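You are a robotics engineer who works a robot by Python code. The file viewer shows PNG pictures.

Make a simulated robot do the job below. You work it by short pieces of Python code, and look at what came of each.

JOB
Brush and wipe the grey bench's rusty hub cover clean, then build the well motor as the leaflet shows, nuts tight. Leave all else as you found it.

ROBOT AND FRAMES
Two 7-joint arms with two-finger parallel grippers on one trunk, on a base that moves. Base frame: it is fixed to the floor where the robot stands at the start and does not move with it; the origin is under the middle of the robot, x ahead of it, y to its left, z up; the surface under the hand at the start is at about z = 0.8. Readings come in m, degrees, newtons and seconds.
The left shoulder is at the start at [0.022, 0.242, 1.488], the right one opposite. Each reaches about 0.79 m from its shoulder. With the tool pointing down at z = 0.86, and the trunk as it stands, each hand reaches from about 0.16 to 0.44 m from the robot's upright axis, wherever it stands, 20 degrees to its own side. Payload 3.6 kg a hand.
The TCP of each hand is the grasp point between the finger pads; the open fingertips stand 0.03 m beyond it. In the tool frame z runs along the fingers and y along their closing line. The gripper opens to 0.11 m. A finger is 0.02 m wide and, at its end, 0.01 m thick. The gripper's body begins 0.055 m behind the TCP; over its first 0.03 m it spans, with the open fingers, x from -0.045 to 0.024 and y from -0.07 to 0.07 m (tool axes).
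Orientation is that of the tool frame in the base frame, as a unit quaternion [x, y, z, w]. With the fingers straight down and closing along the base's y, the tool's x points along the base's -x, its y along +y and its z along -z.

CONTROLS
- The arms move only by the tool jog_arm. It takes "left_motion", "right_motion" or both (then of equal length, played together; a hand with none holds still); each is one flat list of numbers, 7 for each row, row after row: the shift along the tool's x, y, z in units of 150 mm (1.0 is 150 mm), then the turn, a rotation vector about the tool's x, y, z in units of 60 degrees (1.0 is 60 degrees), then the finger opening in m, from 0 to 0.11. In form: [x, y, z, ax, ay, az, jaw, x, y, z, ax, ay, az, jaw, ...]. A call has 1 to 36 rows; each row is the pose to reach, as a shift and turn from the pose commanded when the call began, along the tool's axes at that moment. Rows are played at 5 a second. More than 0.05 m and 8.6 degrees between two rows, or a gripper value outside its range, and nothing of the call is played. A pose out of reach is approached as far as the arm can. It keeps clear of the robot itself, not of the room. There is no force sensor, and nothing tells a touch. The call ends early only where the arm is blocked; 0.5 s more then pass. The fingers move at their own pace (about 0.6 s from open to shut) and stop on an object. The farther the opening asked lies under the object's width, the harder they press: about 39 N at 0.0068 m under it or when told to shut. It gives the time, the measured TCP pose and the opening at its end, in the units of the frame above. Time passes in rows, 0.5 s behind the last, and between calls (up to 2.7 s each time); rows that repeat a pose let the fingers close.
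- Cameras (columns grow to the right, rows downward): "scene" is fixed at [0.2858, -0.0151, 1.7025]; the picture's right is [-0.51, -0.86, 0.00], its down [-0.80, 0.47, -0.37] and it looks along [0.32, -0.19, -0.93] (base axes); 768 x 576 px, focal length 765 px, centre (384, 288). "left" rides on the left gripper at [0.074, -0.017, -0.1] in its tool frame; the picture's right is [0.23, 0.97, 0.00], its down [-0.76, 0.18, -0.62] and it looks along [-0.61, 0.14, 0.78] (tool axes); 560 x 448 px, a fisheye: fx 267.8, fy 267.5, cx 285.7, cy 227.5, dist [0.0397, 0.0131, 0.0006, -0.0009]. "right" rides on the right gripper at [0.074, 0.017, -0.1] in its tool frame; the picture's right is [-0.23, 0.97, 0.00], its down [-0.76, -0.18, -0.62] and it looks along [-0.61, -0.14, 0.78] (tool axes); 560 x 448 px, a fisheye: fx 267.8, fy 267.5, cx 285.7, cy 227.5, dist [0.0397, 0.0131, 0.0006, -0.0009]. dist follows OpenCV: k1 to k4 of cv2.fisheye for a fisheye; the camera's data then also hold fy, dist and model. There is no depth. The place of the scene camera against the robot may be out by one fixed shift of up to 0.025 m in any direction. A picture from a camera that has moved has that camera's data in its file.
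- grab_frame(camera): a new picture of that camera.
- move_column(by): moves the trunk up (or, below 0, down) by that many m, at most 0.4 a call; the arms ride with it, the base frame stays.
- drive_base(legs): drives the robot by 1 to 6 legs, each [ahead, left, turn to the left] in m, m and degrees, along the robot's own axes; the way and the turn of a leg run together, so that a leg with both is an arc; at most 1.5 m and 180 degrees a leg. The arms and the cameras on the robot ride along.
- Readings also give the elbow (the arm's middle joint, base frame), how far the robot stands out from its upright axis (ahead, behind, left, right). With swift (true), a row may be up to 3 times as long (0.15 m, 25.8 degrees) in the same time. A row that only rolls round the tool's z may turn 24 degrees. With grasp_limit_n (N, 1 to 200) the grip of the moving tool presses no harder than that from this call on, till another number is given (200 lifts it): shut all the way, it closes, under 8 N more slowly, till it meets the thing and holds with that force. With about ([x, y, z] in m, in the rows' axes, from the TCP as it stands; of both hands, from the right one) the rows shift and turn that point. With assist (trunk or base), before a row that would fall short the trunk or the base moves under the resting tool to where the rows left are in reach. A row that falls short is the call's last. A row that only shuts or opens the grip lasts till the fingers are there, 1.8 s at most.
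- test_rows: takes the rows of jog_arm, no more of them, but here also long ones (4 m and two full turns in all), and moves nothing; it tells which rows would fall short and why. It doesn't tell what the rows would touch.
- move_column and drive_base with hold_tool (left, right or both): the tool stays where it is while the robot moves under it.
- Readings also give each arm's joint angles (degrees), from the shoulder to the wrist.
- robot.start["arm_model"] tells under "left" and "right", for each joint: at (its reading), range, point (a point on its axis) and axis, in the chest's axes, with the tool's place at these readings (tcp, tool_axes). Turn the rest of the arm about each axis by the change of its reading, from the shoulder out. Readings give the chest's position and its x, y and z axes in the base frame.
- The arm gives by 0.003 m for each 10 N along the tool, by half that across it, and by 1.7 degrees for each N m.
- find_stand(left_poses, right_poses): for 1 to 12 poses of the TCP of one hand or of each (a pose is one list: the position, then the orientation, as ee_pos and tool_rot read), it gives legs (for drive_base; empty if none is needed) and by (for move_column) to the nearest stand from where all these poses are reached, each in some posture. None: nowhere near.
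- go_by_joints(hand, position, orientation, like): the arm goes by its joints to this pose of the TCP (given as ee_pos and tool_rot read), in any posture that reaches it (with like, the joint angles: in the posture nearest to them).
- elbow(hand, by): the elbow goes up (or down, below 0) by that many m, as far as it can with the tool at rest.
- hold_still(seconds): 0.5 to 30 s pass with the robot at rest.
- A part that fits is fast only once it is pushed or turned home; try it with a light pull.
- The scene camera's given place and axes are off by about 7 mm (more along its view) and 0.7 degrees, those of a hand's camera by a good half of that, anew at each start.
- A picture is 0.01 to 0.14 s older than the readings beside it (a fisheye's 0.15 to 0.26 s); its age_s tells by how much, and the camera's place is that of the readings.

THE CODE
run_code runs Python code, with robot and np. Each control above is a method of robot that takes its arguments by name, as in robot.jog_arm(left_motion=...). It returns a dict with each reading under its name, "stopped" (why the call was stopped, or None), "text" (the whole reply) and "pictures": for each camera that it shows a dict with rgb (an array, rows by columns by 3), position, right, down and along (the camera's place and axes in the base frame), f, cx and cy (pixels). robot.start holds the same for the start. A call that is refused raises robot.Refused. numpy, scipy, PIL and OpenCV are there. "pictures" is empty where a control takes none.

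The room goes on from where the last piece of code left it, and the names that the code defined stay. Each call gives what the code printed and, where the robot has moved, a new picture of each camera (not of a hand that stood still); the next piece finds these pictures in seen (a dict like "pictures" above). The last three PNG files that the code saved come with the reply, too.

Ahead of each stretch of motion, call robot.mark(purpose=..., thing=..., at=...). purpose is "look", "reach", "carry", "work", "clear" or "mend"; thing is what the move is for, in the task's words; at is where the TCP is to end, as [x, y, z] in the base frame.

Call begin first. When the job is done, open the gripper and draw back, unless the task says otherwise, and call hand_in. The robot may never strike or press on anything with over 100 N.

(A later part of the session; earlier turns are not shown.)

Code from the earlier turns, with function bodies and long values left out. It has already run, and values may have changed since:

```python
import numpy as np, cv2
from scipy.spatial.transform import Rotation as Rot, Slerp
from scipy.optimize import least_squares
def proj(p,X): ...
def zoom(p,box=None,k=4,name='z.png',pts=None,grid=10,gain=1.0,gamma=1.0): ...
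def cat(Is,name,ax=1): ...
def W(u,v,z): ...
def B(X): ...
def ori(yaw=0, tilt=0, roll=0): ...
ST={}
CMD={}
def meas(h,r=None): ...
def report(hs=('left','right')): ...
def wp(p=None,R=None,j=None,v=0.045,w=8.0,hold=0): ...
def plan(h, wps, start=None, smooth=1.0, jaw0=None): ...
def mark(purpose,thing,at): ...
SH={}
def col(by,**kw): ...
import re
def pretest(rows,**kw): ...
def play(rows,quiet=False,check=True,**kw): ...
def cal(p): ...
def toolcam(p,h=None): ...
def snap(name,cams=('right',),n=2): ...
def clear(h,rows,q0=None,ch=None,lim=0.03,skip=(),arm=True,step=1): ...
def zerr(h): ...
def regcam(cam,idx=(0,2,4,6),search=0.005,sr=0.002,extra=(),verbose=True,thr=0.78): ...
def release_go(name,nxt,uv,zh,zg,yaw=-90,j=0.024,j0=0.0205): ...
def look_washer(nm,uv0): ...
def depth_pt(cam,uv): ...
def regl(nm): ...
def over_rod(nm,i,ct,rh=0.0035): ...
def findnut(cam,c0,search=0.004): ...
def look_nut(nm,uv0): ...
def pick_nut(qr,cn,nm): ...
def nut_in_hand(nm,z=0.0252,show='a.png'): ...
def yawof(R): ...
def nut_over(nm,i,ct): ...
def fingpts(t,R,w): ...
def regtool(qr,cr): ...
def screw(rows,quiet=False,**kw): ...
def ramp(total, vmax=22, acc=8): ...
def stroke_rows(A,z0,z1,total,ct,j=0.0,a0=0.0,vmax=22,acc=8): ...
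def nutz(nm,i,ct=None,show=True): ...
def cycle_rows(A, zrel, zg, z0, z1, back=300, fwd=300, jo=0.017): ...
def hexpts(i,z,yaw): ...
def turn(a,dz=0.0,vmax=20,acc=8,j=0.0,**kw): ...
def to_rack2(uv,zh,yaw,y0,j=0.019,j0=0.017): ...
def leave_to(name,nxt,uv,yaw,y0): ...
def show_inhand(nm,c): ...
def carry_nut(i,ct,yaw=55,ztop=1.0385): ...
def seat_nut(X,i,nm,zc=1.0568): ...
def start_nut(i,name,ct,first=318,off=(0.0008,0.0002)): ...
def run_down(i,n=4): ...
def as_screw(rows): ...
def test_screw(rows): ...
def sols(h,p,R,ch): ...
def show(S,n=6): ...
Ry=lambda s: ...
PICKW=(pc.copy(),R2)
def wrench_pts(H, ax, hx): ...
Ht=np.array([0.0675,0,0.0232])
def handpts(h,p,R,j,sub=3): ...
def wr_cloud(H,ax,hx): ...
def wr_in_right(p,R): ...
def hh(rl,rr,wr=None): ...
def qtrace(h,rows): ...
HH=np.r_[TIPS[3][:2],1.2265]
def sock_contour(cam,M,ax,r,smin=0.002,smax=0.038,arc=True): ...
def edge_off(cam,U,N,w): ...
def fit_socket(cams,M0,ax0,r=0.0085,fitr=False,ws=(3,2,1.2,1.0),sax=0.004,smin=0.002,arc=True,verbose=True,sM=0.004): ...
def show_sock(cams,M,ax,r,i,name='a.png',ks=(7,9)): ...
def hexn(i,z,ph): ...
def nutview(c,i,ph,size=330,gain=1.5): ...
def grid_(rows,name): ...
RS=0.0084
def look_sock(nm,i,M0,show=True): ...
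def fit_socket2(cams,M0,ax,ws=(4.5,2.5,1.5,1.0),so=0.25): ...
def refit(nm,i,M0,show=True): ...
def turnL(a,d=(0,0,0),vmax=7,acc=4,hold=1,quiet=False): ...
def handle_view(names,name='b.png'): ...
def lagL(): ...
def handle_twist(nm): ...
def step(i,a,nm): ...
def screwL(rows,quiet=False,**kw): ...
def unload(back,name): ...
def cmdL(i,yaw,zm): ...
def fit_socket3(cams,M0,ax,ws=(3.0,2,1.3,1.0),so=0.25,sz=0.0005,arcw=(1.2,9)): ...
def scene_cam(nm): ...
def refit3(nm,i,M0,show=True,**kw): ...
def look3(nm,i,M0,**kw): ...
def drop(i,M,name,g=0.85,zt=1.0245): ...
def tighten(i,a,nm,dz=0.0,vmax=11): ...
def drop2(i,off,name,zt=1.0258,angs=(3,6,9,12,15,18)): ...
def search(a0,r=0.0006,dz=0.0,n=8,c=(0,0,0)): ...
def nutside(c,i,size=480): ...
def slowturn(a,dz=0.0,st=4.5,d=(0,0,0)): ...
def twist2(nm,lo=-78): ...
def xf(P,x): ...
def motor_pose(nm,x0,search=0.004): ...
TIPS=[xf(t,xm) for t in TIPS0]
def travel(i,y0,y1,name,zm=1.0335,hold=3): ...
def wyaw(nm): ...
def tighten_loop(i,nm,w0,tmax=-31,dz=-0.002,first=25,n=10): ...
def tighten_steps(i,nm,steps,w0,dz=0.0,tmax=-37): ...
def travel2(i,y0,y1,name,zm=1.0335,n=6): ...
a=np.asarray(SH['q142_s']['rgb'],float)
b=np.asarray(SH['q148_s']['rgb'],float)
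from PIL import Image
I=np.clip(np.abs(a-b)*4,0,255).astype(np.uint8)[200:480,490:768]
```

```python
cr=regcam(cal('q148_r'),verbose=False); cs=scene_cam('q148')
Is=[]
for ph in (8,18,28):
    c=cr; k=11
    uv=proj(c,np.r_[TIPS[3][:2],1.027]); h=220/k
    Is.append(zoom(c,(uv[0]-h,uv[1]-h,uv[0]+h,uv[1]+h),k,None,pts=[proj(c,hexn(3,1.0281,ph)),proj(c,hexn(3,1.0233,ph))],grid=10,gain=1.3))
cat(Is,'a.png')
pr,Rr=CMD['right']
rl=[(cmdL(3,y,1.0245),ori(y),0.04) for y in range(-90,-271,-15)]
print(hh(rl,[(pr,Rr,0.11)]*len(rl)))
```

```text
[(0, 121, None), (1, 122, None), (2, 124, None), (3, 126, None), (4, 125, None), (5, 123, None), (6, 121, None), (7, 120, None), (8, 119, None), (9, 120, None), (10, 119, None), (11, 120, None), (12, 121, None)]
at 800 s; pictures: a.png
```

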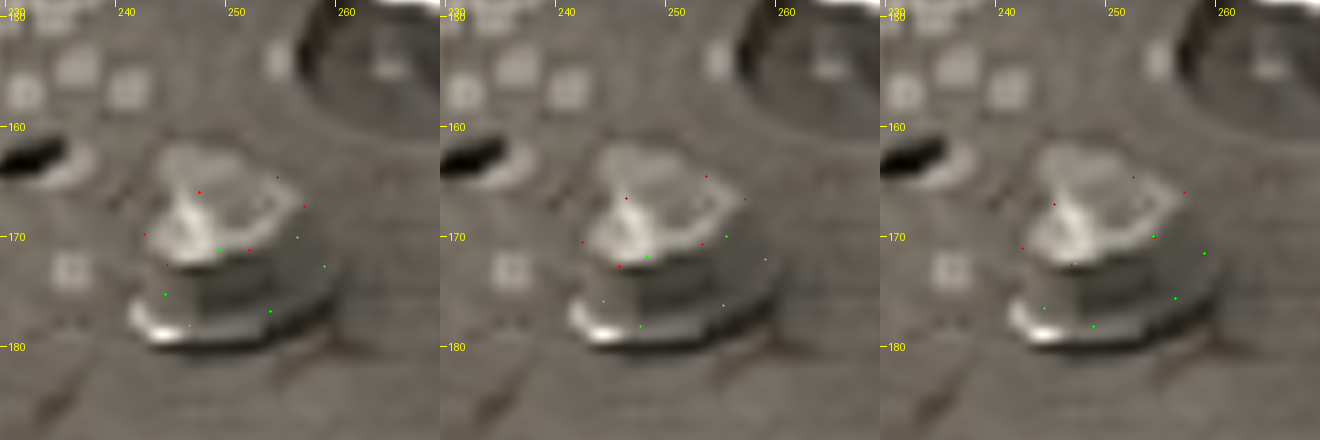

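```python
def unload_travel(back,i,y0,y1,name,zm=1.0335,n=7):
    p,R=CMD['left']; t=cmdL(i,y1,zm); mark('carry',name,t); rb=ramp(-back,8,5)
    rows=[(p,a,0.0) for a in rb]+[(p+[0,0,dz],-back,0.0) for dz in (0.003,0.009,0.017)]
    q=p+[0,0,0.022]; A=(y0+back)-y1
    for k in range(1,n+1):
        s=k/n; s=s*s*(3-2*s); rows.append((np.r_[q[:2]+(t[:2]-q[:2])*s,q[2]-(0.002 if k==n else 0)],-back+A*s,0.0))
    for f in (0.55,0.9,1,1,1): rows.append((np.r_[t[:2],q[2]+(t[2]-q[2])*f],-back+A,0.0))
    st=np.abs(np.diff([0]+[r[1] for r in rows])).max(); print('max step',st,len(rows))
    screwL(rows,swift=bool(st>8.5))
unload_travel(55,3,-191,-98,'near-right nut with the wrench',n=8)
M,cr,cs=look3('q151',3,np.r_[TIPS[3][:2],1.0330]); print(wyaw('q151'))
```

```text
max step 7.586206896551726 24
left B [ 0.4051 -0.2977  1.2001] err mm [-0.2  1.1  0.1] deg [ 0.06  0.25 -0.5 ] jaw 0.0173 J [59.7, 14.8, -83.5, 96.7, 97.4, -111.9, -8.1] elb [ 0.213 -0.081  1.399]
t 804.5 stopped None base [-0.0511, -0.48, 10.1] chest [-0.0491, -0.4758, 1.5516] [-0.664, 0.099]
q151 mouth-axis [0.49 0.42] z 1.0333 M-cmd [  -0.61   -0.74 -166.69] px off [ 0.11 -0.13 -0.19  0.1   0.21  0.05] [(56, 14), (58, 17)]
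(np.float64(-98.99512027845846), 0.5)
at 805 s; pictures: scene, left, a.png
```

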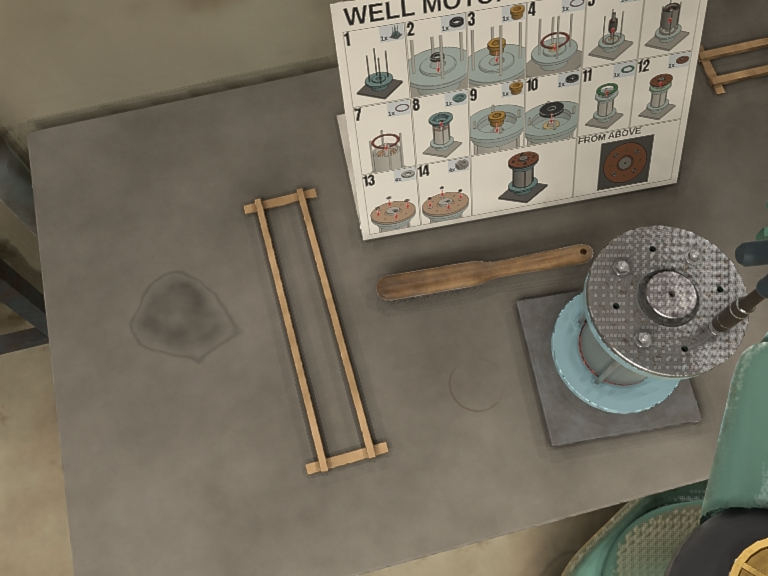

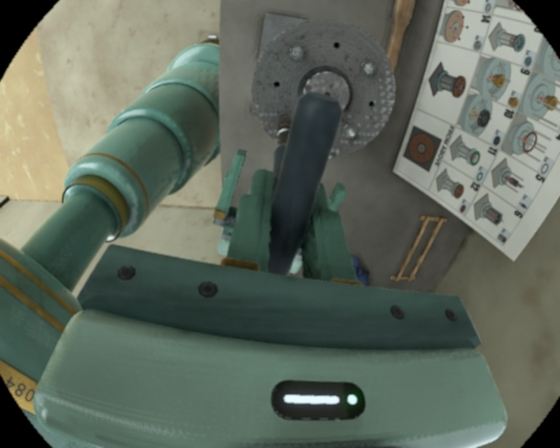

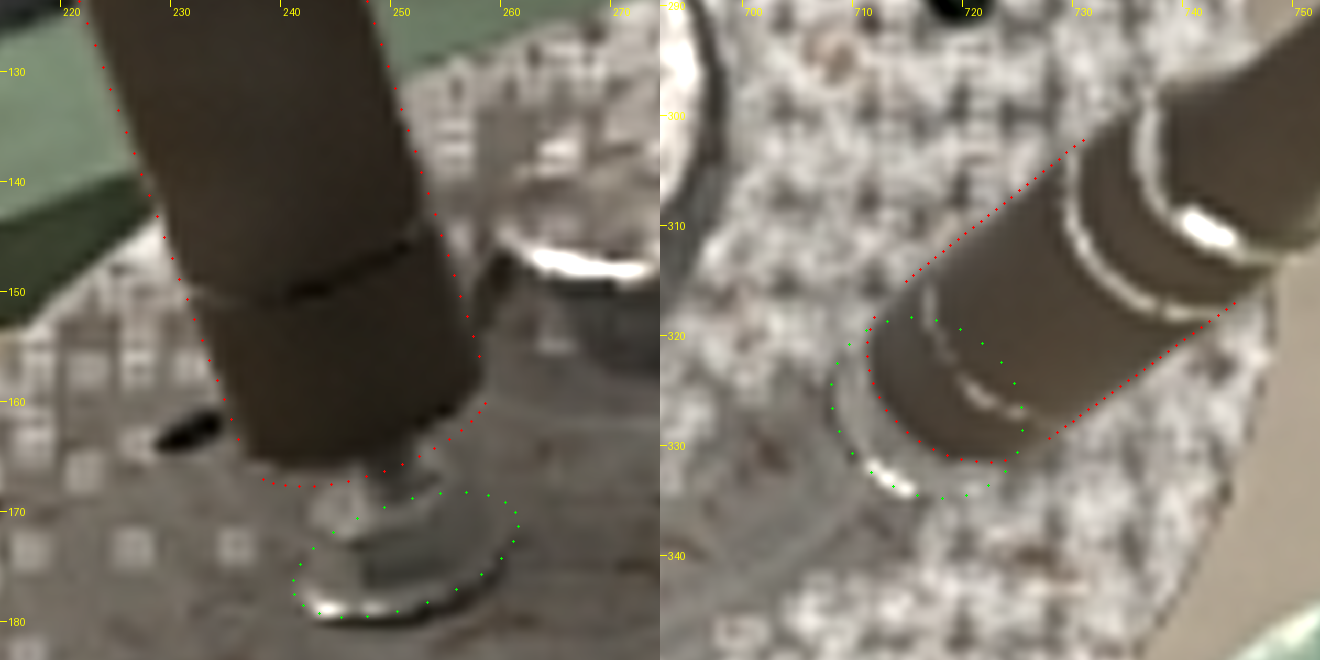

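```python
M,cr,cs=refit3('q151',3,np.r_[TIPS[3][:2],1.0343],sz=0.001,arcw=(3,9))
```

```text
q151 mouth-axis [0.44 0.78] z 1.0341 M-cmd [  -0.66   -0.38 -165.91] px off [ 0.2  -0.12 -0.18  0.1   0.31  0.06] [(58, 16), (58, 17)]
at 805 s; pictures: a.png
```

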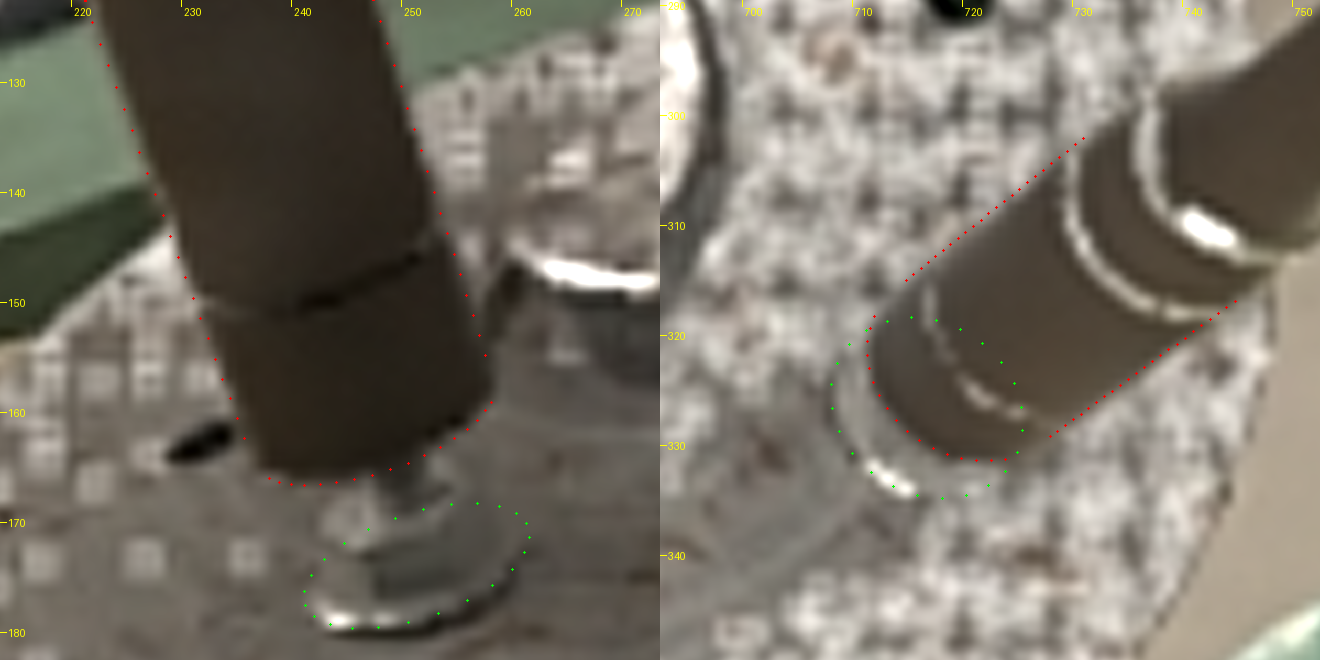

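```python
drop2(3,M-TIPS[3],'near-right nut with the wrench',zt=1.0250,angs=(1.5,3,4.5,6,6))
M,cr,cs=look3('q152',3,np.r_[TIPS[3][:2],1.0252+max(0,zerr('left'))/1000],sz=0.001,arcw=(3,9)); print(wyaw('q152'))
```

```text
left B [ 0.4039 -0.2989  1.1955] err mm [-0.9  0.6  4. ] deg [-0.    0.16 -0.25] jaw 0.0173 J [58.9, 14.7, -83.5, 96.2, 96.1, -111.3, -14.7] elb [ 0.213 -0.084  1.394]
t 806.2 stopped None base [-0.0511, -0.48, 10.1] chest [-0.0496, -0.476, 1.5516] [-0.664, 0.099]
lag -0.2543577383844224 zerr 4.0000000000000036
q152 mouth-axis [0.41 0.59] z 1.0285 M-cmd [  -0.25    0.21 -162.97] px off [ 0.17 -0.08 -0.15  0.07  0.29  0.  ] [(60, 17), (61, 16)]
(np.float64(-105.00435773838439), 0.75)
at 806 s; pictures: scene, left, a.png
```

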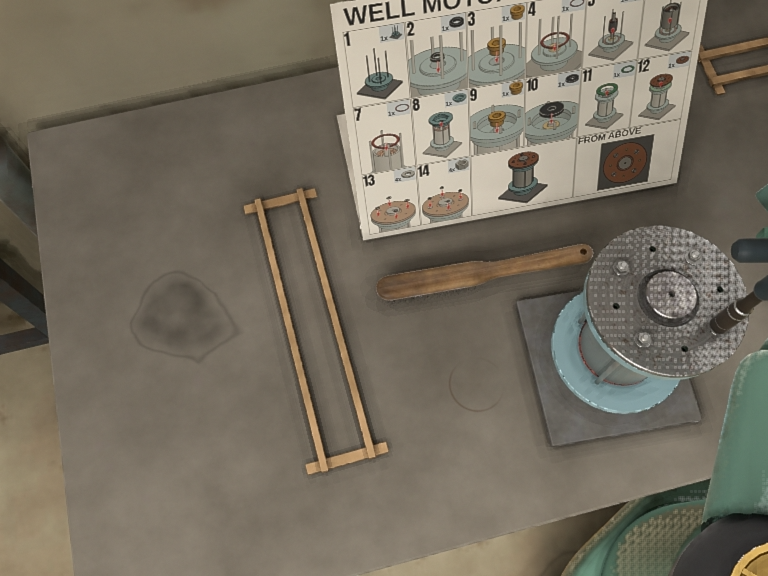

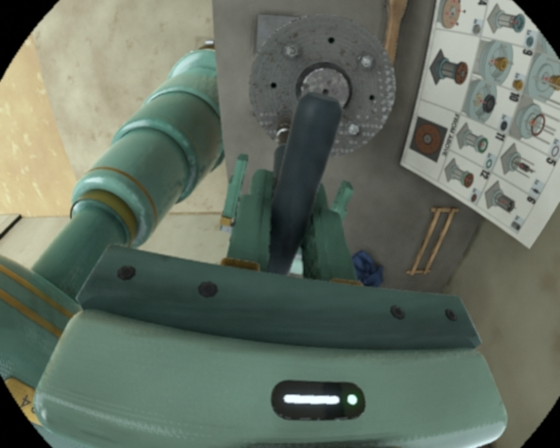

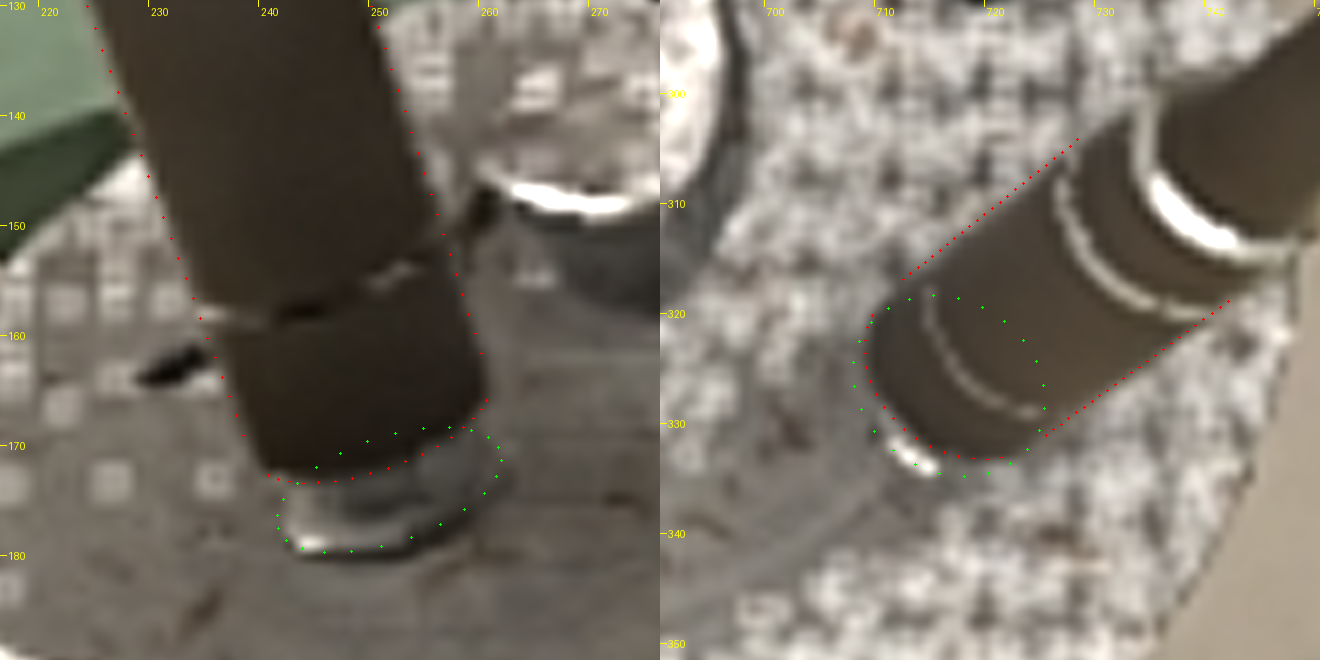

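```python
p,R=CMD['left']; off=M-TIPS[3]; d=np.r_[-off[:2]*1.5,0]
mark('work','near-right nut with the wrench',p+d)
screwL([(p+d*0.6+[0,0,0.0008],-2,0.0),(p+d+[0,0,0.0008],-4,0.0),(p+d+[0,0,0.0004],-6,0.0),(p+d,-4,0.0),(p+d,-2,0.0)])
print('lag',lagL(),'zerr',zerr('left'))
M,cr,cs=look3('q153',3,np.r_[TIPS[3][:2],1.0248+max(0,zerr('left'))/1000],sz=0.001,arcw=(3,9)); print(wyaw('q153'))
```

```text
left B [ 0.4024 -0.3012  1.1929] err mm [-1.8 -0.8  1.4] deg [ 0.17 -0.16 -0.31] jaw 0.0173 J [58.8, 14.8, -83.9, 96.6, 95.5, -110.8, -12.3] elb [ 0.214 -0.085  1.394]
t 808.2 stopped None base [-0.0511, -0.48, 10.1] chest [-0.0489, -0.476, 1.5516] [-0.664, 0.099]
lag -0.30819046246168214 zerr 1.4000000000000679
q153 mouth-axis [-0.14 -0.95] z 1.0258 M-cmd [  -0.18   -0.45 -165.66] px off [ 0.05 -0.02 -0.14  0.03  0.1   0.13] [(61, 17), (55, 16)]
(np.float64(-103.05819046246164), 0.75)
at 808 s; pictures: scene, a.png
```

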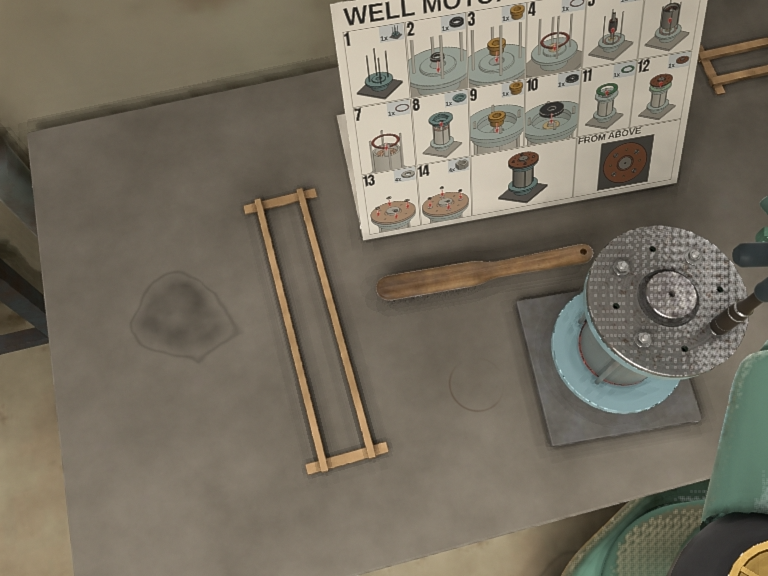

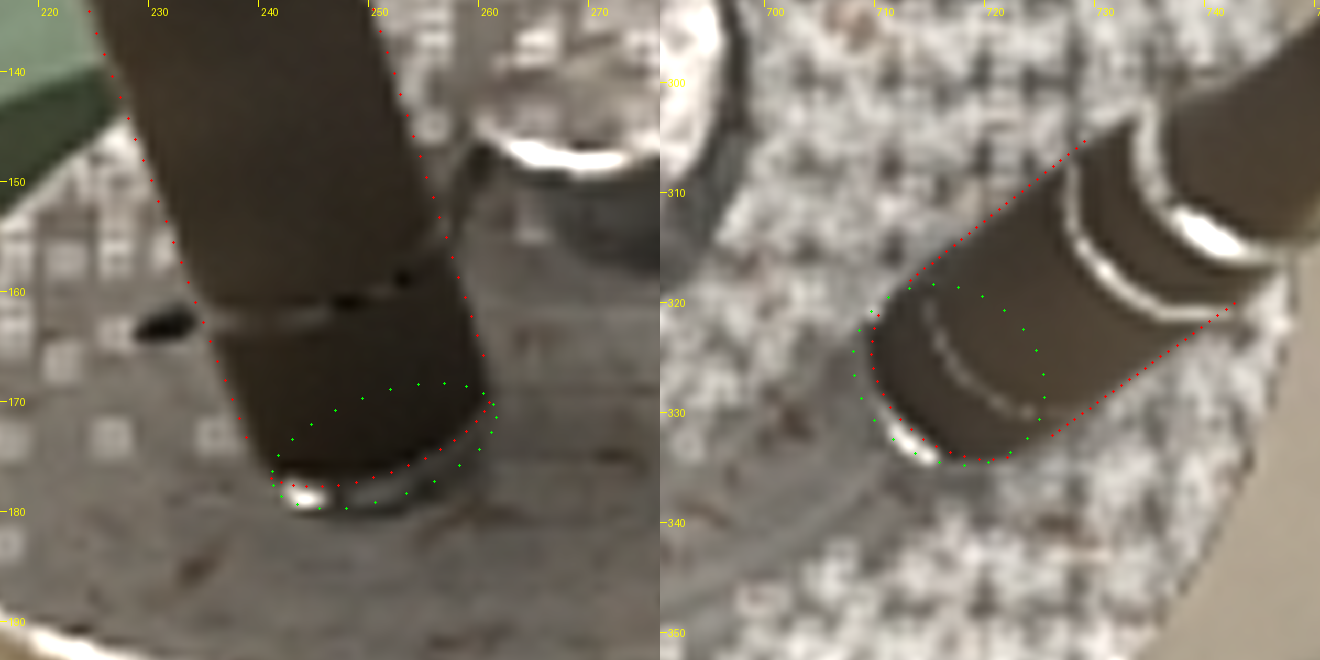

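```python
mark('work','near-right nut with the wrench',CMD['left'][0]-[0,0,0.0012])
tw=tighten(3,50,'q154',dz=-0.0012,vmax=9)
w0=yawof(CMD['left'][1])+lagL()-tw
if tw>-37 and lagL()<4.3: tw=tighten_steps(3,'q155',[14,14,14,14],w0,tmax=-37)
```

```text
left B [ 0.4031 -0.2998  1.1921] err mm [-1.1  0.8  1.8] deg [0.17 0.19 3.51] jaw 0.0313 J [57.3, 14.4, -82.1, 96.3, 95.5, -113.1, -58.4] elb [ 0.212 -0.088  1.386]
t 810.0 stopped None base [-0.0511, -0.48, 10.1] chest [-0.0488, -0.4771, 1.5503] [-0.664, 0.099]
yaw -152.0 lag 3.51 twist -31.75 wrench yaw -116.7 jaw 0.0313
left B [ 0.4028 -0.3003  1.192 ] err mm [-1.3  0.4  1.7] deg [0.3  0.2  4.86] jaw 0.0361 J [57.1, 14.3, -81.9, 96.1, 95.6, -113.3, -71.0] elb [ 0.212 -0.083  1.386]
t 810.9 stopped None base [-0.0512, -0.48, 10.1] chest [-0.049, -0.4755, 1.5505] [-0.664, 0.099]
yaw -166.0 lag 4.86 twist -37.5 wrench yaw -123.6 jaw 0.0361
      step 14 nut moved 6.9
at 811 s; pictures: scene, left
```

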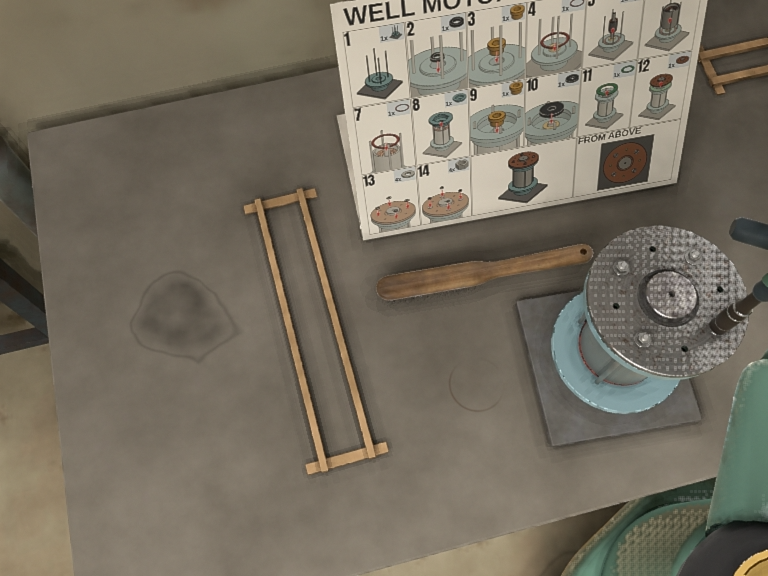

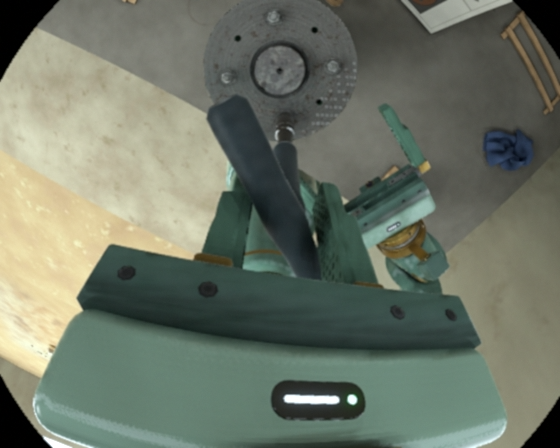

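```python
cs=scene_cam('q153'); cs0=scene_cam('q142'); Is=[]
for c,ph in ((cs0,13),(cs,13),(cs,47)):
    k=20; uv=proj(c,np.r_[TIPS[0][:2],1.027]); h=220/k
    Is.append(zoom(c,(uv[0]-h,uv[1]-h,uv[0]+h,uv[1]+h),k,None,pts=[proj(c,hexn(0,1.0281,ph)),proj(c,hexn(0,1.0233,ph))],grid=10,gain=1.3))
cat(Is,'a.png')
tw=tighten(3,7,'q156',vmax=5)
M,cr,cs=look3('q157',3,np.r_[TIPS[3][:2],1.0250],sz=0.001,arcw=(3,9),show=False)
```

```text
left B [ 0.4034 -0.2994  1.1919] err mm [-0.7  1.3  1.6] deg [0.27 0.41 6.36] jaw 0.0411 J [57.1, 14.3, -81.8, 96.1, 95.6, -113.4, -76.7] elb [ 0.212 -0.083  1.386]
t 811.7 stopped None base [-0.0511, -0.48, 10.1] chest [-0.0491, -0.476, 1.5512] [-0.664, 0.099]
yaw -173.0 lag 6.36 twist -44.25 wrench yaw -122.4 jaw 0.0411
q157 mouth-axis [ 0.34 -0.43] z 1.0258 M-cmd [   0.55    0.31 -164.47] px off [ 0.12 -0.13 -0.15  0.12  0.26  0.07] [(58, 15), (55, 17)]
at 812 s; pictures: scene, left, a.png
```

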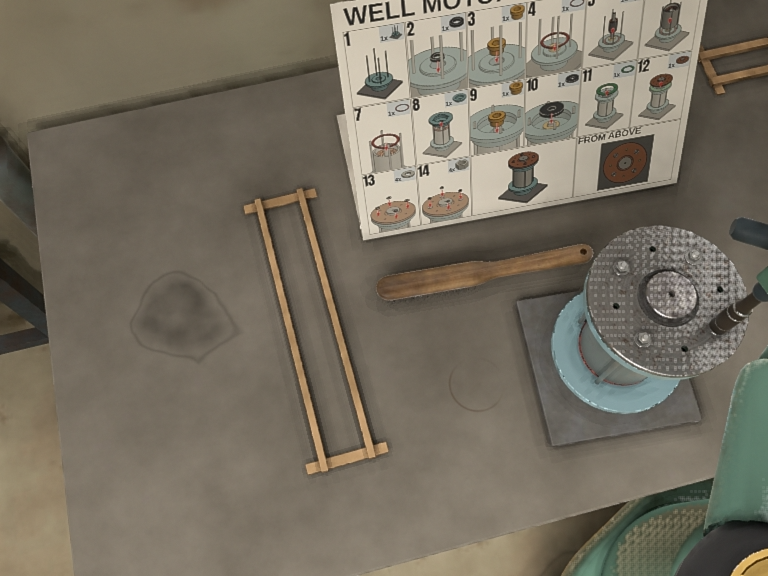

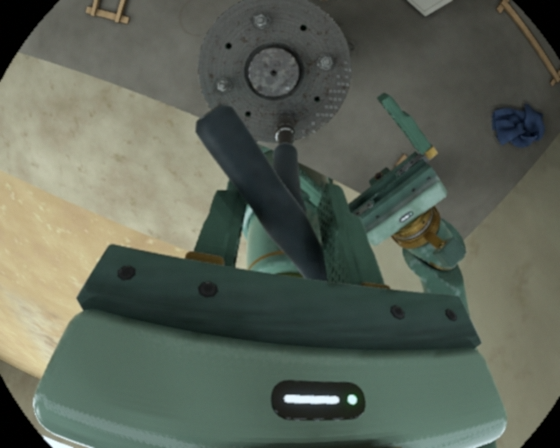

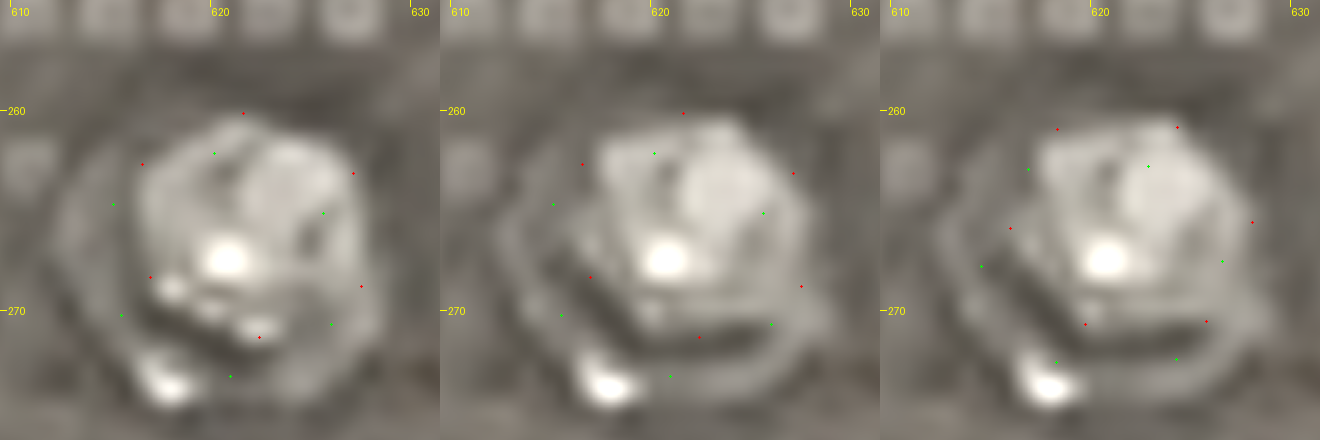

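```python
for k,v in SH.items():
    if k.endswith('_r') and 'cmd' in v and abs(v['cmd'][0][2]-1.159)<0.07 and k.startswith('q') and int(re.sub(r'\D','',k) or 0)>95:
        print(k,B(v['cmd'][0]).round(4),np.round(v['cmd'][1].apply([0,0,1]),3), v.get('jaw'))
        kl=k[:-1]+'l'
        if kl in SH: print('    ',kl,B(SH[kl]['cmd'][0]).round(4),round(yawof(SH[kl]['cmd'][1]),1))
print('HH',B(HH),'Ht',Ht,'PICKW',B(PICKW[0]),yawof(PICKW[1]))
print(ST['right_joint angles'],ST['left_joint angles'])
print([k for k in SH['q157_r'].keys()])
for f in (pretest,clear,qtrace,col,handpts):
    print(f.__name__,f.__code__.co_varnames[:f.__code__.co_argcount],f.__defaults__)
```

```text
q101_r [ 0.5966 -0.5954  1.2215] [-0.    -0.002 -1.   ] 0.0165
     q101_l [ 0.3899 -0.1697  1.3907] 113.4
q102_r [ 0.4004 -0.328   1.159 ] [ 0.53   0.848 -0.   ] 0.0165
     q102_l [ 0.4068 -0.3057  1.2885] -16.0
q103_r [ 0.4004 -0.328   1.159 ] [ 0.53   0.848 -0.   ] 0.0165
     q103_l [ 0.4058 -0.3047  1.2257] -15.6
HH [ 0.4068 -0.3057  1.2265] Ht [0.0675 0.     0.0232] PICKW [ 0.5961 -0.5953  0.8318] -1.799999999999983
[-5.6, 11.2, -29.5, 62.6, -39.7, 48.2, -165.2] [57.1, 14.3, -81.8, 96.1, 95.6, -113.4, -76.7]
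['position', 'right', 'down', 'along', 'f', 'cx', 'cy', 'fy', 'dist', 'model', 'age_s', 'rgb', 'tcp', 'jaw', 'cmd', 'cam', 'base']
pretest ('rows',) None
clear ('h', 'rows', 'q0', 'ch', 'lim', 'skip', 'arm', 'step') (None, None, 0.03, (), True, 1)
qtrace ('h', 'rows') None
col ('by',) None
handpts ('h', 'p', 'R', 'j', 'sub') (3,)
at 812 s; pictures: none, as the robot has not moved
```

```python
p,R=CMD['left']; LH=SH['q103_l']['cmd']; RH=SH['q103_r']['cmd']
rb=ramp(-52,8,5); rl=[(p,R*Rot.from_rotvec([0,0,np.radians(a)]),0.0) for a in rb]
Ru=rl[-1][1]; rl+=[(p+[0,0,dz],Ru,0.0) for dz in (0.003,0.009,0.016)]
y0=yawof(Ru); y1=yawof(LH[1]); ra=ramp(y0-y1,8,4); q=p+[0,0,0.016]
for k,a in enumerate(ra):
    s=min(1,(k+1)/5); s=1-(1-s)**2
    rl.append((q+(LH[0]-q)*s,Ru*Rot.from_rotvec([0,0,np.radians(a)]),0.0))
rl+=[(LH[0],LH[1],0.0)]*2
pr,Rr=CMD['right']; pre=RH[0]-RH[1].apply([0,0,0.03]); n=len(rl); m=9
from scipy.spatial.transform import Slerp
sl=Slerp([0,1],Rot.concatenate([Rr,RH[1]])); rr=[]
for k in range(n):
    s=np.clip((k-(n-2-m)+1)/m,0,1); s=s*s*(3-2*s); rr.append((pr+(pre-pr)*s,sl(s),0.11+(0.045-0.11)*np.clip(s*2,0,1)))
print(n,y0,y1)
wr=lambda l,r: wr_cloud(l[0]+l[1].apply([0,0,0.002]),l[1].apply([0,0,1]),l[1].apply([1,0,0]))
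print(hh(rl,rr,wr))
print(pretest({'left':rl,'right':rr}))
print(clear('right',rr))
```

```text
28 -120.99999999999999 -15.599999999999994
[(0, 123, (-8, 42, np.float64(1.016))), (1, 123, (-8, 42, np.float64(1.016))), (2, 123, (-8, 42, np.float64(1.016))), (3, 124, (-8, 42, np.float64(1.016))), (4, 124, (-8, 42, np.float64(1.016))), (5, 124, (-8, 42, np.float64(1.016))), (6, 124, (-8, 42, np.float64(1.016))), (7, 123, (-8, 42, np.float64(1.016))), (8, 126, (-8, 42, np.float64(1.019))), (9, 132, (-8, 42, np.float64(1.025))), (10, 139, (-8, 42, np.float64(1.032))), (11, 145, (-8, 42, np.float64(1.039))), (12, 150, (-8, 42, np.float64(1.045))), (13, 154, (-8, 42, np.float64(1.049))), (14, 156, (-8, 42, np.float64(1.051))), (15, 157, (-8, 42, np.float64(1.052))), (16, 157, (-8, 42, np.float64(1.052))), (17, 152, (-8, 40, np.float64(1.052))), (18, 141, (-8, 37, np.float64(1.052))), (19, 123, (-8, 32, np.float64(1.052))), (20, 103, (-8, 27, np.float64(1.052))), (21, 82, (-8, 24, np.float64(1.052))), (22, 63, (-8, 23, np.float64(1.052))), (23, 47, (-8, 23, np.float64(1.052))), (24, 37, (-8, 23, np.float64(1.052))), (25, 33, (-8, 23, np.float64(1.052))), (26, 33, (-8, 23, np.float64(1.052))), (27, 33, (-8, 23, np.float64(1.052)))]
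(True, 'every row is in reach')
rows 28 ikerr 0.0001 q [ -13.   20.  -35.   98.  -38.   21. -145.] elbow [ 0.21 -0.78  1.25] [(24.0, 'fing', 'stator', 17)]
[ -12.5435   19.887   -34.5531   98.2453  -37.6913   20.5242 -145.2403]
at 812 s; pictures: scene
```

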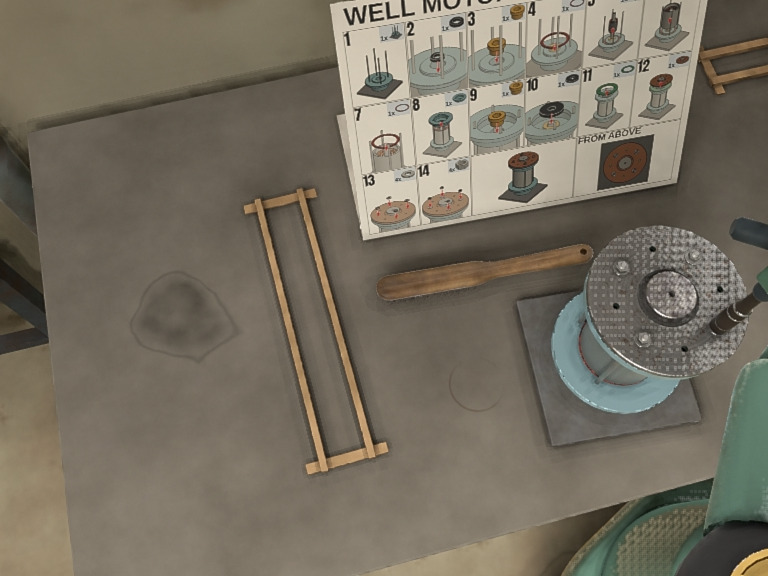

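```python
mark('carry','socket wrench',LH[0])
r=play({'left':rl,'right':rr})
snap('q158',('left','right','scene'),n=2); print('twist',twist2('q158'))
cr=cal('q158_r'); H=meas('left')[0]+meas('left')[1].apply([0,0,0.002])
P=wrench_pts(H,meas('left')[1].apply([0,0,1]),meas('left')[1].apply([1,0,0]))
zoom(cr,(130,0,450,320),3,'a.png',pts=[proj(cr,P[0]),proj(cr,P[1])],grid=50,gain=1.3);
```

```text
left B [ 0.4038 -0.3048  1.2269] err mm [-2.1 -0.2  1.2] deg [-0.23  0.11 -0.09] jaw 0.017 J [69.1, 14.9, -90.6, 99.2, 102.5, -105.8, 76.5] elb [ 0.233 -0.072  1.443]
right B [ 0.3927 -0.3582  1.1603] err mm [ 0.5 -1.4  1.3] deg [-0.17  0.17  0.02] jaw 0.0448 J [-12.8, 19.9, -34.5, 98.8, -38.7, 20.0, -144.0] elb [ 0.209 -0.782  1.253]
t 817.3 stopped None base [-0.0511, -0.48, 10.1] chest [-0.0495, -0.4769, 1.5522] [-0.664, 0.099]
twist 0.25
at 817 s; pictures: scene, right, left, a.png
```

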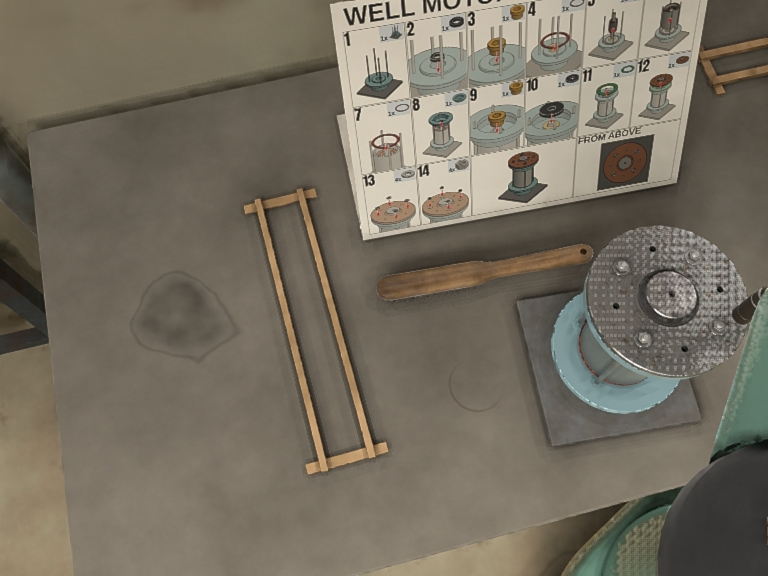

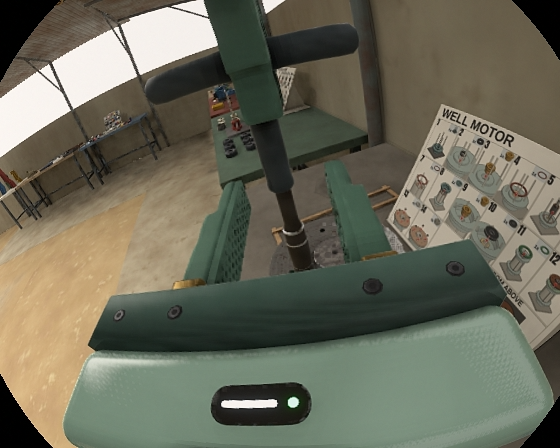

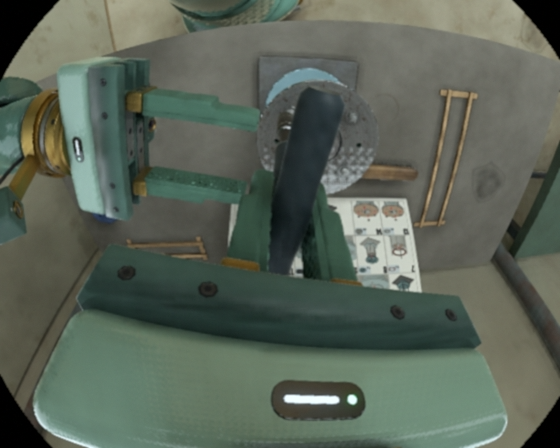

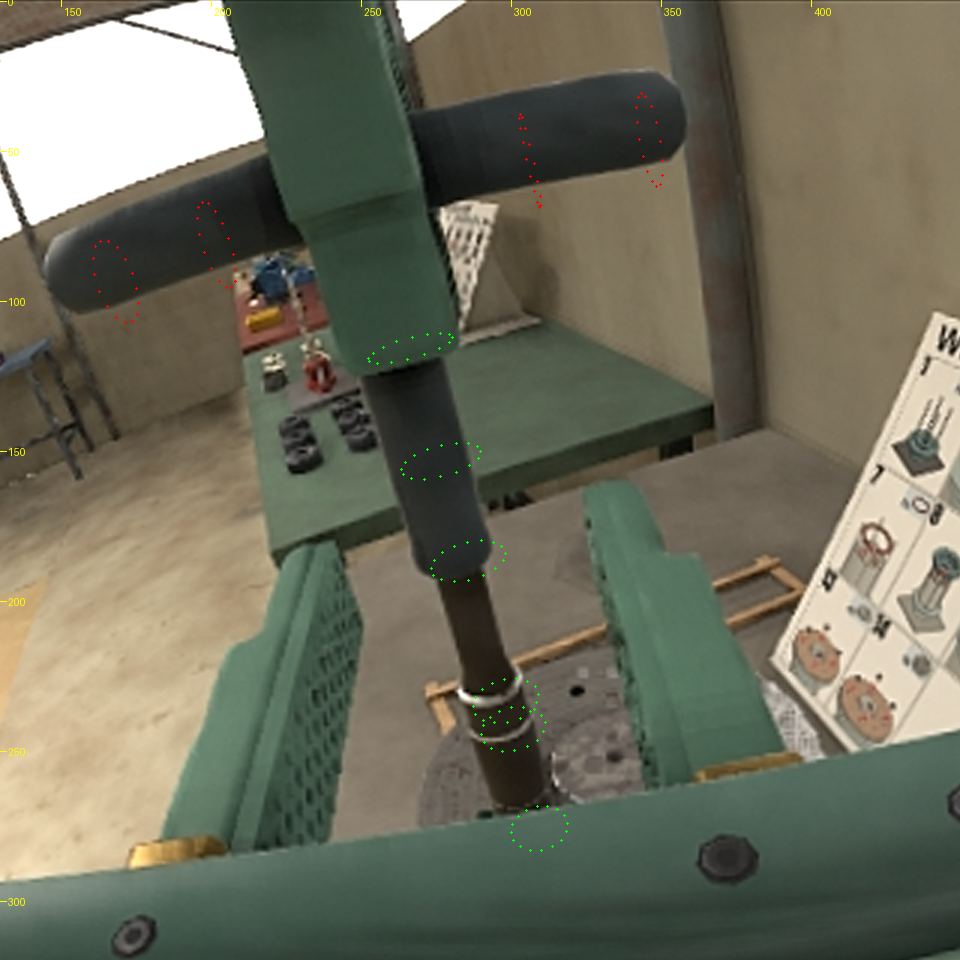

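```python
tc=toolcam('q158_r'); t0=toolcam('q103_r')
def wcont(c,H,ax,hx):
    U=[];N=[]
    for d,ss,r in ((hx,np.r_[np.arange(-0.05,-0.02,0.004),np.arange(0.022,0.052,0.004)],0.00875),(ax,np.arange(0.04,0.078,0.003),0.0085),(ax,np.arange(0.14,0.155,0.003),RS)):
        for s in ss:
            cc=H+d*s; e=c['position']-cc; e-=d*(e@d); D=np.linalg.norm(e); e1=e/D; e2=np.cross(d,e1); a0=np.arccos(r/D)
            for sg in (1,-1):
                n=np.cos(a0)*e1+sg*np.sin(a0)*e2; u=proj(c,cc+r*n); v=proj(c,cc+(r+0.001)*n)-u; U.append(u); N.append(v/np.linalg.norm(v))
    return np.array(U),np.array(N)
def wm(x,H0): Rw=Rot.from_rotvec(x[3:]); return H0+x[:3],Rw.apply([-1,0,0]),Rw.apply([0,1,0])
def fitw(c,H0):
    x=np.zeros(6)
    for w in (9,6,4,2.5,1.5):
        U,N=wcont(c,*wm(x,H0)); o,ok=edge_off(c,U,N,w); E=U+o[:,None]*N
        f=lambda x: np.r_[np.arcsinh(((wcont(c,*wm(x,H0))[0]-E)*N).sum(1)[ok]/0.5),x[:3]/0.005,x[3:]/0.02]
        x=least_squares(f,x,x_scale=[1e-3]*3+[1e-2]*3).x
    return x
H0=Ht+[0.002,-0.002,0.03]; x=fitw(tc,H0); Hn,ax,hx=wm(x,H0); print('H',Hn.round(4),'rot',np.degrees(x[3:]).round(2),'sleeve at TCP level',(Hn+ax*Hn[0]).round(4))
x0=fitw(t0,Ht); H00=wm(x0,Ht); print('at the first hand-over',H00[0].round(4),np.degrees(x0[3:]).round(2))
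cat([zoom(tc,(130,0,450,320),2,None,pts=[wcont(tc,Hn,ax,hx)[0]],grid=50,gain=1.3),zoom(t0,(100,0,420,320),2,None,pts=[wcont(t0,*H00)[0]],grid=50,gain=1.3)],'a.png');
```

```text
H [ 0.0704 -0.0056  0.056 ] rot [-0.17  0.32  0.15] sleeve at TCP level [ 0.     -0.0058  0.0564]
at the first hand-over [0.0675 0.0004 0.025 ] [-0.07  0.31  0.26]
at 817 s; pictures: a.png
```

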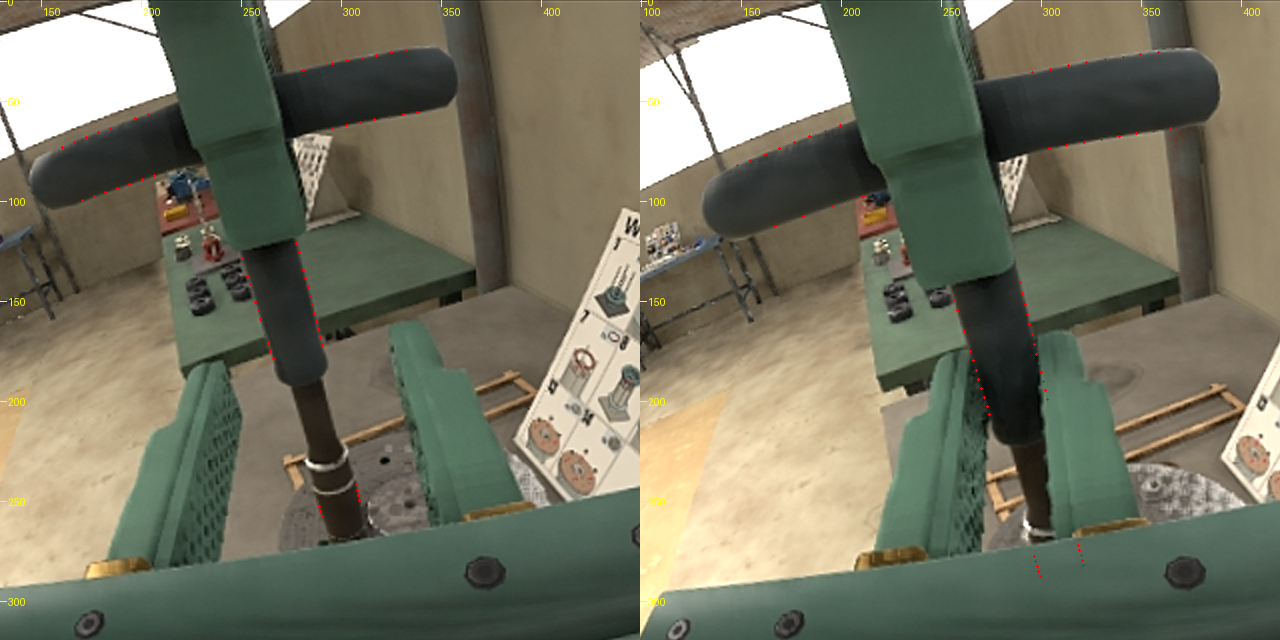

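```python
pr,Rr=CMD['right']; d=Rr.apply(Hn-H00[0]); tgt=pr+d; print(B(tgt))
dl=Rr.apply([(Hn-H00[0])[0],(Hn-H00[0])[1],0]); dz=d-dl
rr=[(pr+dl*a+dz*b,Rr,j) for a,b,j in ((0.7,0.2,0.045),(1,0.6,0.04),(1,0.92,0.034),(1,1,0.03),(1,1,0.0),(1,1,0.0),(1,1,0.0))]
mark('reach','socket wrench',tgt)
r=play({'right':rr})
snap('q159',('left','right'),n=2); tc=toolcam('q159_r'); x=fitw(tc,Ht); Hn2,ax,hx=wm(x,Ht); print('H',Hn2.round(4),np.degrees(x[3:]).round(2)); report(('left','right'))
```

```text
[ 0.3949 -0.3255  1.1619]
right B [ 0.3948 -0.3256  1.1626] err mm [-0.  -0.1  0.7] deg [-0.17  0.17  0.02] jaw 0.0167 J [-8.9, 16.6, -37.1, 96.1, -39.4, 17.0, -142.5] elb [ 0.218 -0.756  1.25 ]
t 819.3 stopped None base [-0.0511, -0.48, 10.1] chest [-0.0494, -0.477, 1.5522] [-0.664, 0.099]
H [0.0675 0.0004 0.0235] [-0.5  -0.24  0.17]
left B [ 0.4043 -0.3048  1.2267] err mm [-1.6 -0.1  1. ] deg [-0.23  0.23 -0.2 ] jaw 0.017 J [69.1, 14.8, -90.5, 99.1, 102.7, -105.8, 76.4] elb [ 0.232 -0.073  1.44 ]
right B [ 0.3948 -0.3256  1.1626] err mm [-0.  -0.1  0.7] deg [-0.17  0.17  0.02] jaw 0.0167 J [-8.9, 16.6, -37.1, 96.1, -39.4, 17.0, -142.5] elb [ 0.218 -0.756  1.25 ]
t 819.3 stopped None base [-0.0511, -0.48, 10.1] chest [-0.0494, -0.477, 1.5522] [-0.664, 0.099]
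at 819 s; pictures: scene, right
```

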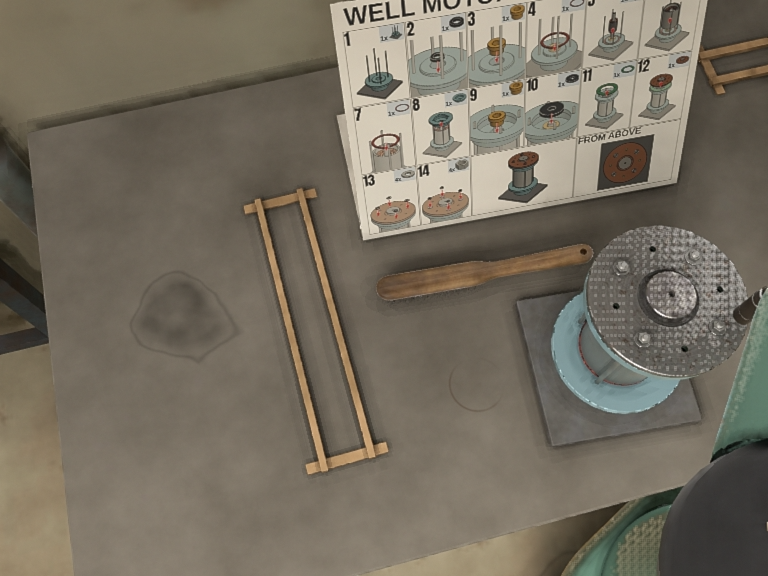

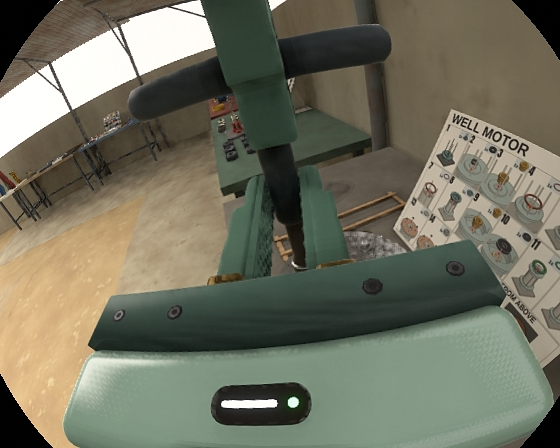

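```python
pl,Rl=CMD['left']; pr,Rr=CMD['right']
LR=W(0.36,-0.10,1.31)
rl=[(pl,Rl,0.045),(pl,Rl,0.045),(pl+[0,0,0.012],Rl,0.045),(pl+[0,0,0.04],Rl,0.045)]
rl+=plan('left',[wp(pl+[0,0,0.075],Rl,0.06),wp(LR,ori(0),0.11,v=0.03)],start=(rl[-1][0],Rl),jaw0=0.045)
sl=Slerp([0,1],Rot.concatenate([Rr,PICKW[1]]))
top_=W(0.596,-0.595,1.12)
r2=plan('right',[wp(W(0.50,-0.50,1.175),sl(0.6),0.0),wp(top_,PICKW[1],0.0)])
rr=[(pr,Rr,0.0)]*5+list(r2)
n=max(len(rl),len(rr)); rl=list(rl)+[rl[-1]]*(n-len(rl)); rr=rr+[rr[-1]]*(n-len(rr)); print(n)
o=hh(rl,rr,lambda l,r: wr_in_right(r[0],r[1])); print([(a,b,c[0],float(c[2])) for a,b,c in o])
print(pretest({'left':rl,'right':rr}))
q=clear('right',rr,lim=0.06); clear('left',rl,lim=0.06)
print(qtrace('right',rr))
# wrench against the motor
ax0=W(0.443,-0.267,0)
for k,r_ in enumerate(rr):
    w=wr_in_right(r_[0],r_[1]); rad=np.linalg.norm(w[:,:2]-ax0[:2],axis=1); dd=np.hypot(np.maximum(rad-0.078,0),np.maximum(w[:,2]-1.034,0))-0.009
    print(k,round(dd.min()*1000),B(w[-1]).round(3),end=' | ')
```

```text
23
[(0, 24, 13, 1.057), (1, 24, 13, 1.057), (2, 36, 13, 1.057), (3, 64, 14, 1.057), (4, 81, 29, 1.057), (5, 99, 34, 1.057), (6, 105, 40, 1.058), (7, 124, 66, 1.06), (8, 154, 101, 1.063), (9, 190, 140, 1.066), (10, 229, 180, 1.071), (11, 270, 217, 1.076), (12, 300, 240, 1.083), (13, 319, 253, 1.09), (14, 339, 268, 1.097), (15, 352, 284, 1.102), (16, 359, 303, 1.101), (17, 366, 323, 1.101), (18, 374, 346, 1.1), (19, 385, 371, 1.099), (20, 396, 397, 1.099), (21, 409, 424, 1.097), (22, 416, 438, 1.097)]
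(True, 'every row is in reach')
rows 23 ikerr 0.0001 q [  87.   47. -133.   90. -107.   51. -120.] elbow [ 0.5  -0.77  1.52] []
rows 23 ikerr 0.0000 q [  77.   47.  -83.  109.  116. -110.   71.] elbow [0.11 0.04 1.5 ] []
[[  -9   16  -37   95  -40   18 -143    0]
 [  -9   16  -37   95  -40   18 -143    0]
 [  -9   16  -37   95  -40   18 -143    0]
 [  -9   16  -37   95  -40   18 -143    0]
 [  -9   16  -37   95  -40   18 -143    0]
 [  -6   21  -39   97  -40   16 -140    0]
 [  -1   30  -46  100  -40   13 -135    0]
 [   6   38  -53  102  -40   11 -130    0]
 [  15   45  -61  104  -41   10 -126    0]
 [  24   50  -71  105  -43   11 -122    0]
 [  35   54  -81  105  -47   12 -119    0]
 [  46   57  -91  106  -51   15 -115    0]
 [  55   59  -99  106  -57   18 -112    0]
 [  63   60 -106  106  -64   23 -110    0]
 [  70   60 -111  105  -71   28 -109    0]
 [  74   60 -115  104  -76   33 -109    0]
 [  77   58 -117  102  -81   38 -111    0]
 [  80   57 -120  100  -86   42 -114    0]
 [  82   55 -123   97  -90   45 -116    0]
 [  84   53 -126   95  -95   48 -118    0]
 [  85   51 -129   93 -100   49 -119    0]
 [  86   48 -132   91 -104   51 -120    0]
 [  87   47 -133   90 -107   51 -120    0]]
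0 14 [ 0.401 -0.303  1.057] | 1 14 [ 0.401 -0.303  1.057] | 2 14 [ 0.401 -0.303  1.057] | 3 14 [ 0.401 -0.303  1.057] | 4 14 [ 0.401 -0.303  1.057] | 5 14 [ 0.409 -0.316  1.057] | 6 15 [ 0.424 -0.341  1.058] | 7 24 [ 0.441 -0.365  1.06 ] | 8 45 [ 0.457 -0.389  1.063] | 9 69 [ 0.474 -0.413  1.066] | 10 94 [ 0.492 -0.435  1.071] | 11 117 [ 0.51  -0.457  1.076] | 12 138 [ 0.527 -0.477  1.083] | 13 156 [ 0.545 -0.497  1.09 ] | 14 172 [ 0.562 -0.515  1.097] | 15 183 [ 0.58  -0.531  1.102] | 16 177 [ 0.601 -0.545  1.101] | 17 173 [ 0.62  -0.557  1.101] | 18 173 [ 0.64  -0.567  1.1  ] | 19 177 [ 0.658 -0.577  1.099] | 20 186 [ 0.676 -0.586  1.099] | 21 199 [ 0.692 -0.595  1.097] | 22 208 [ 0.7   -0.598  1.097] |
at 819 s; pictures: scene
```

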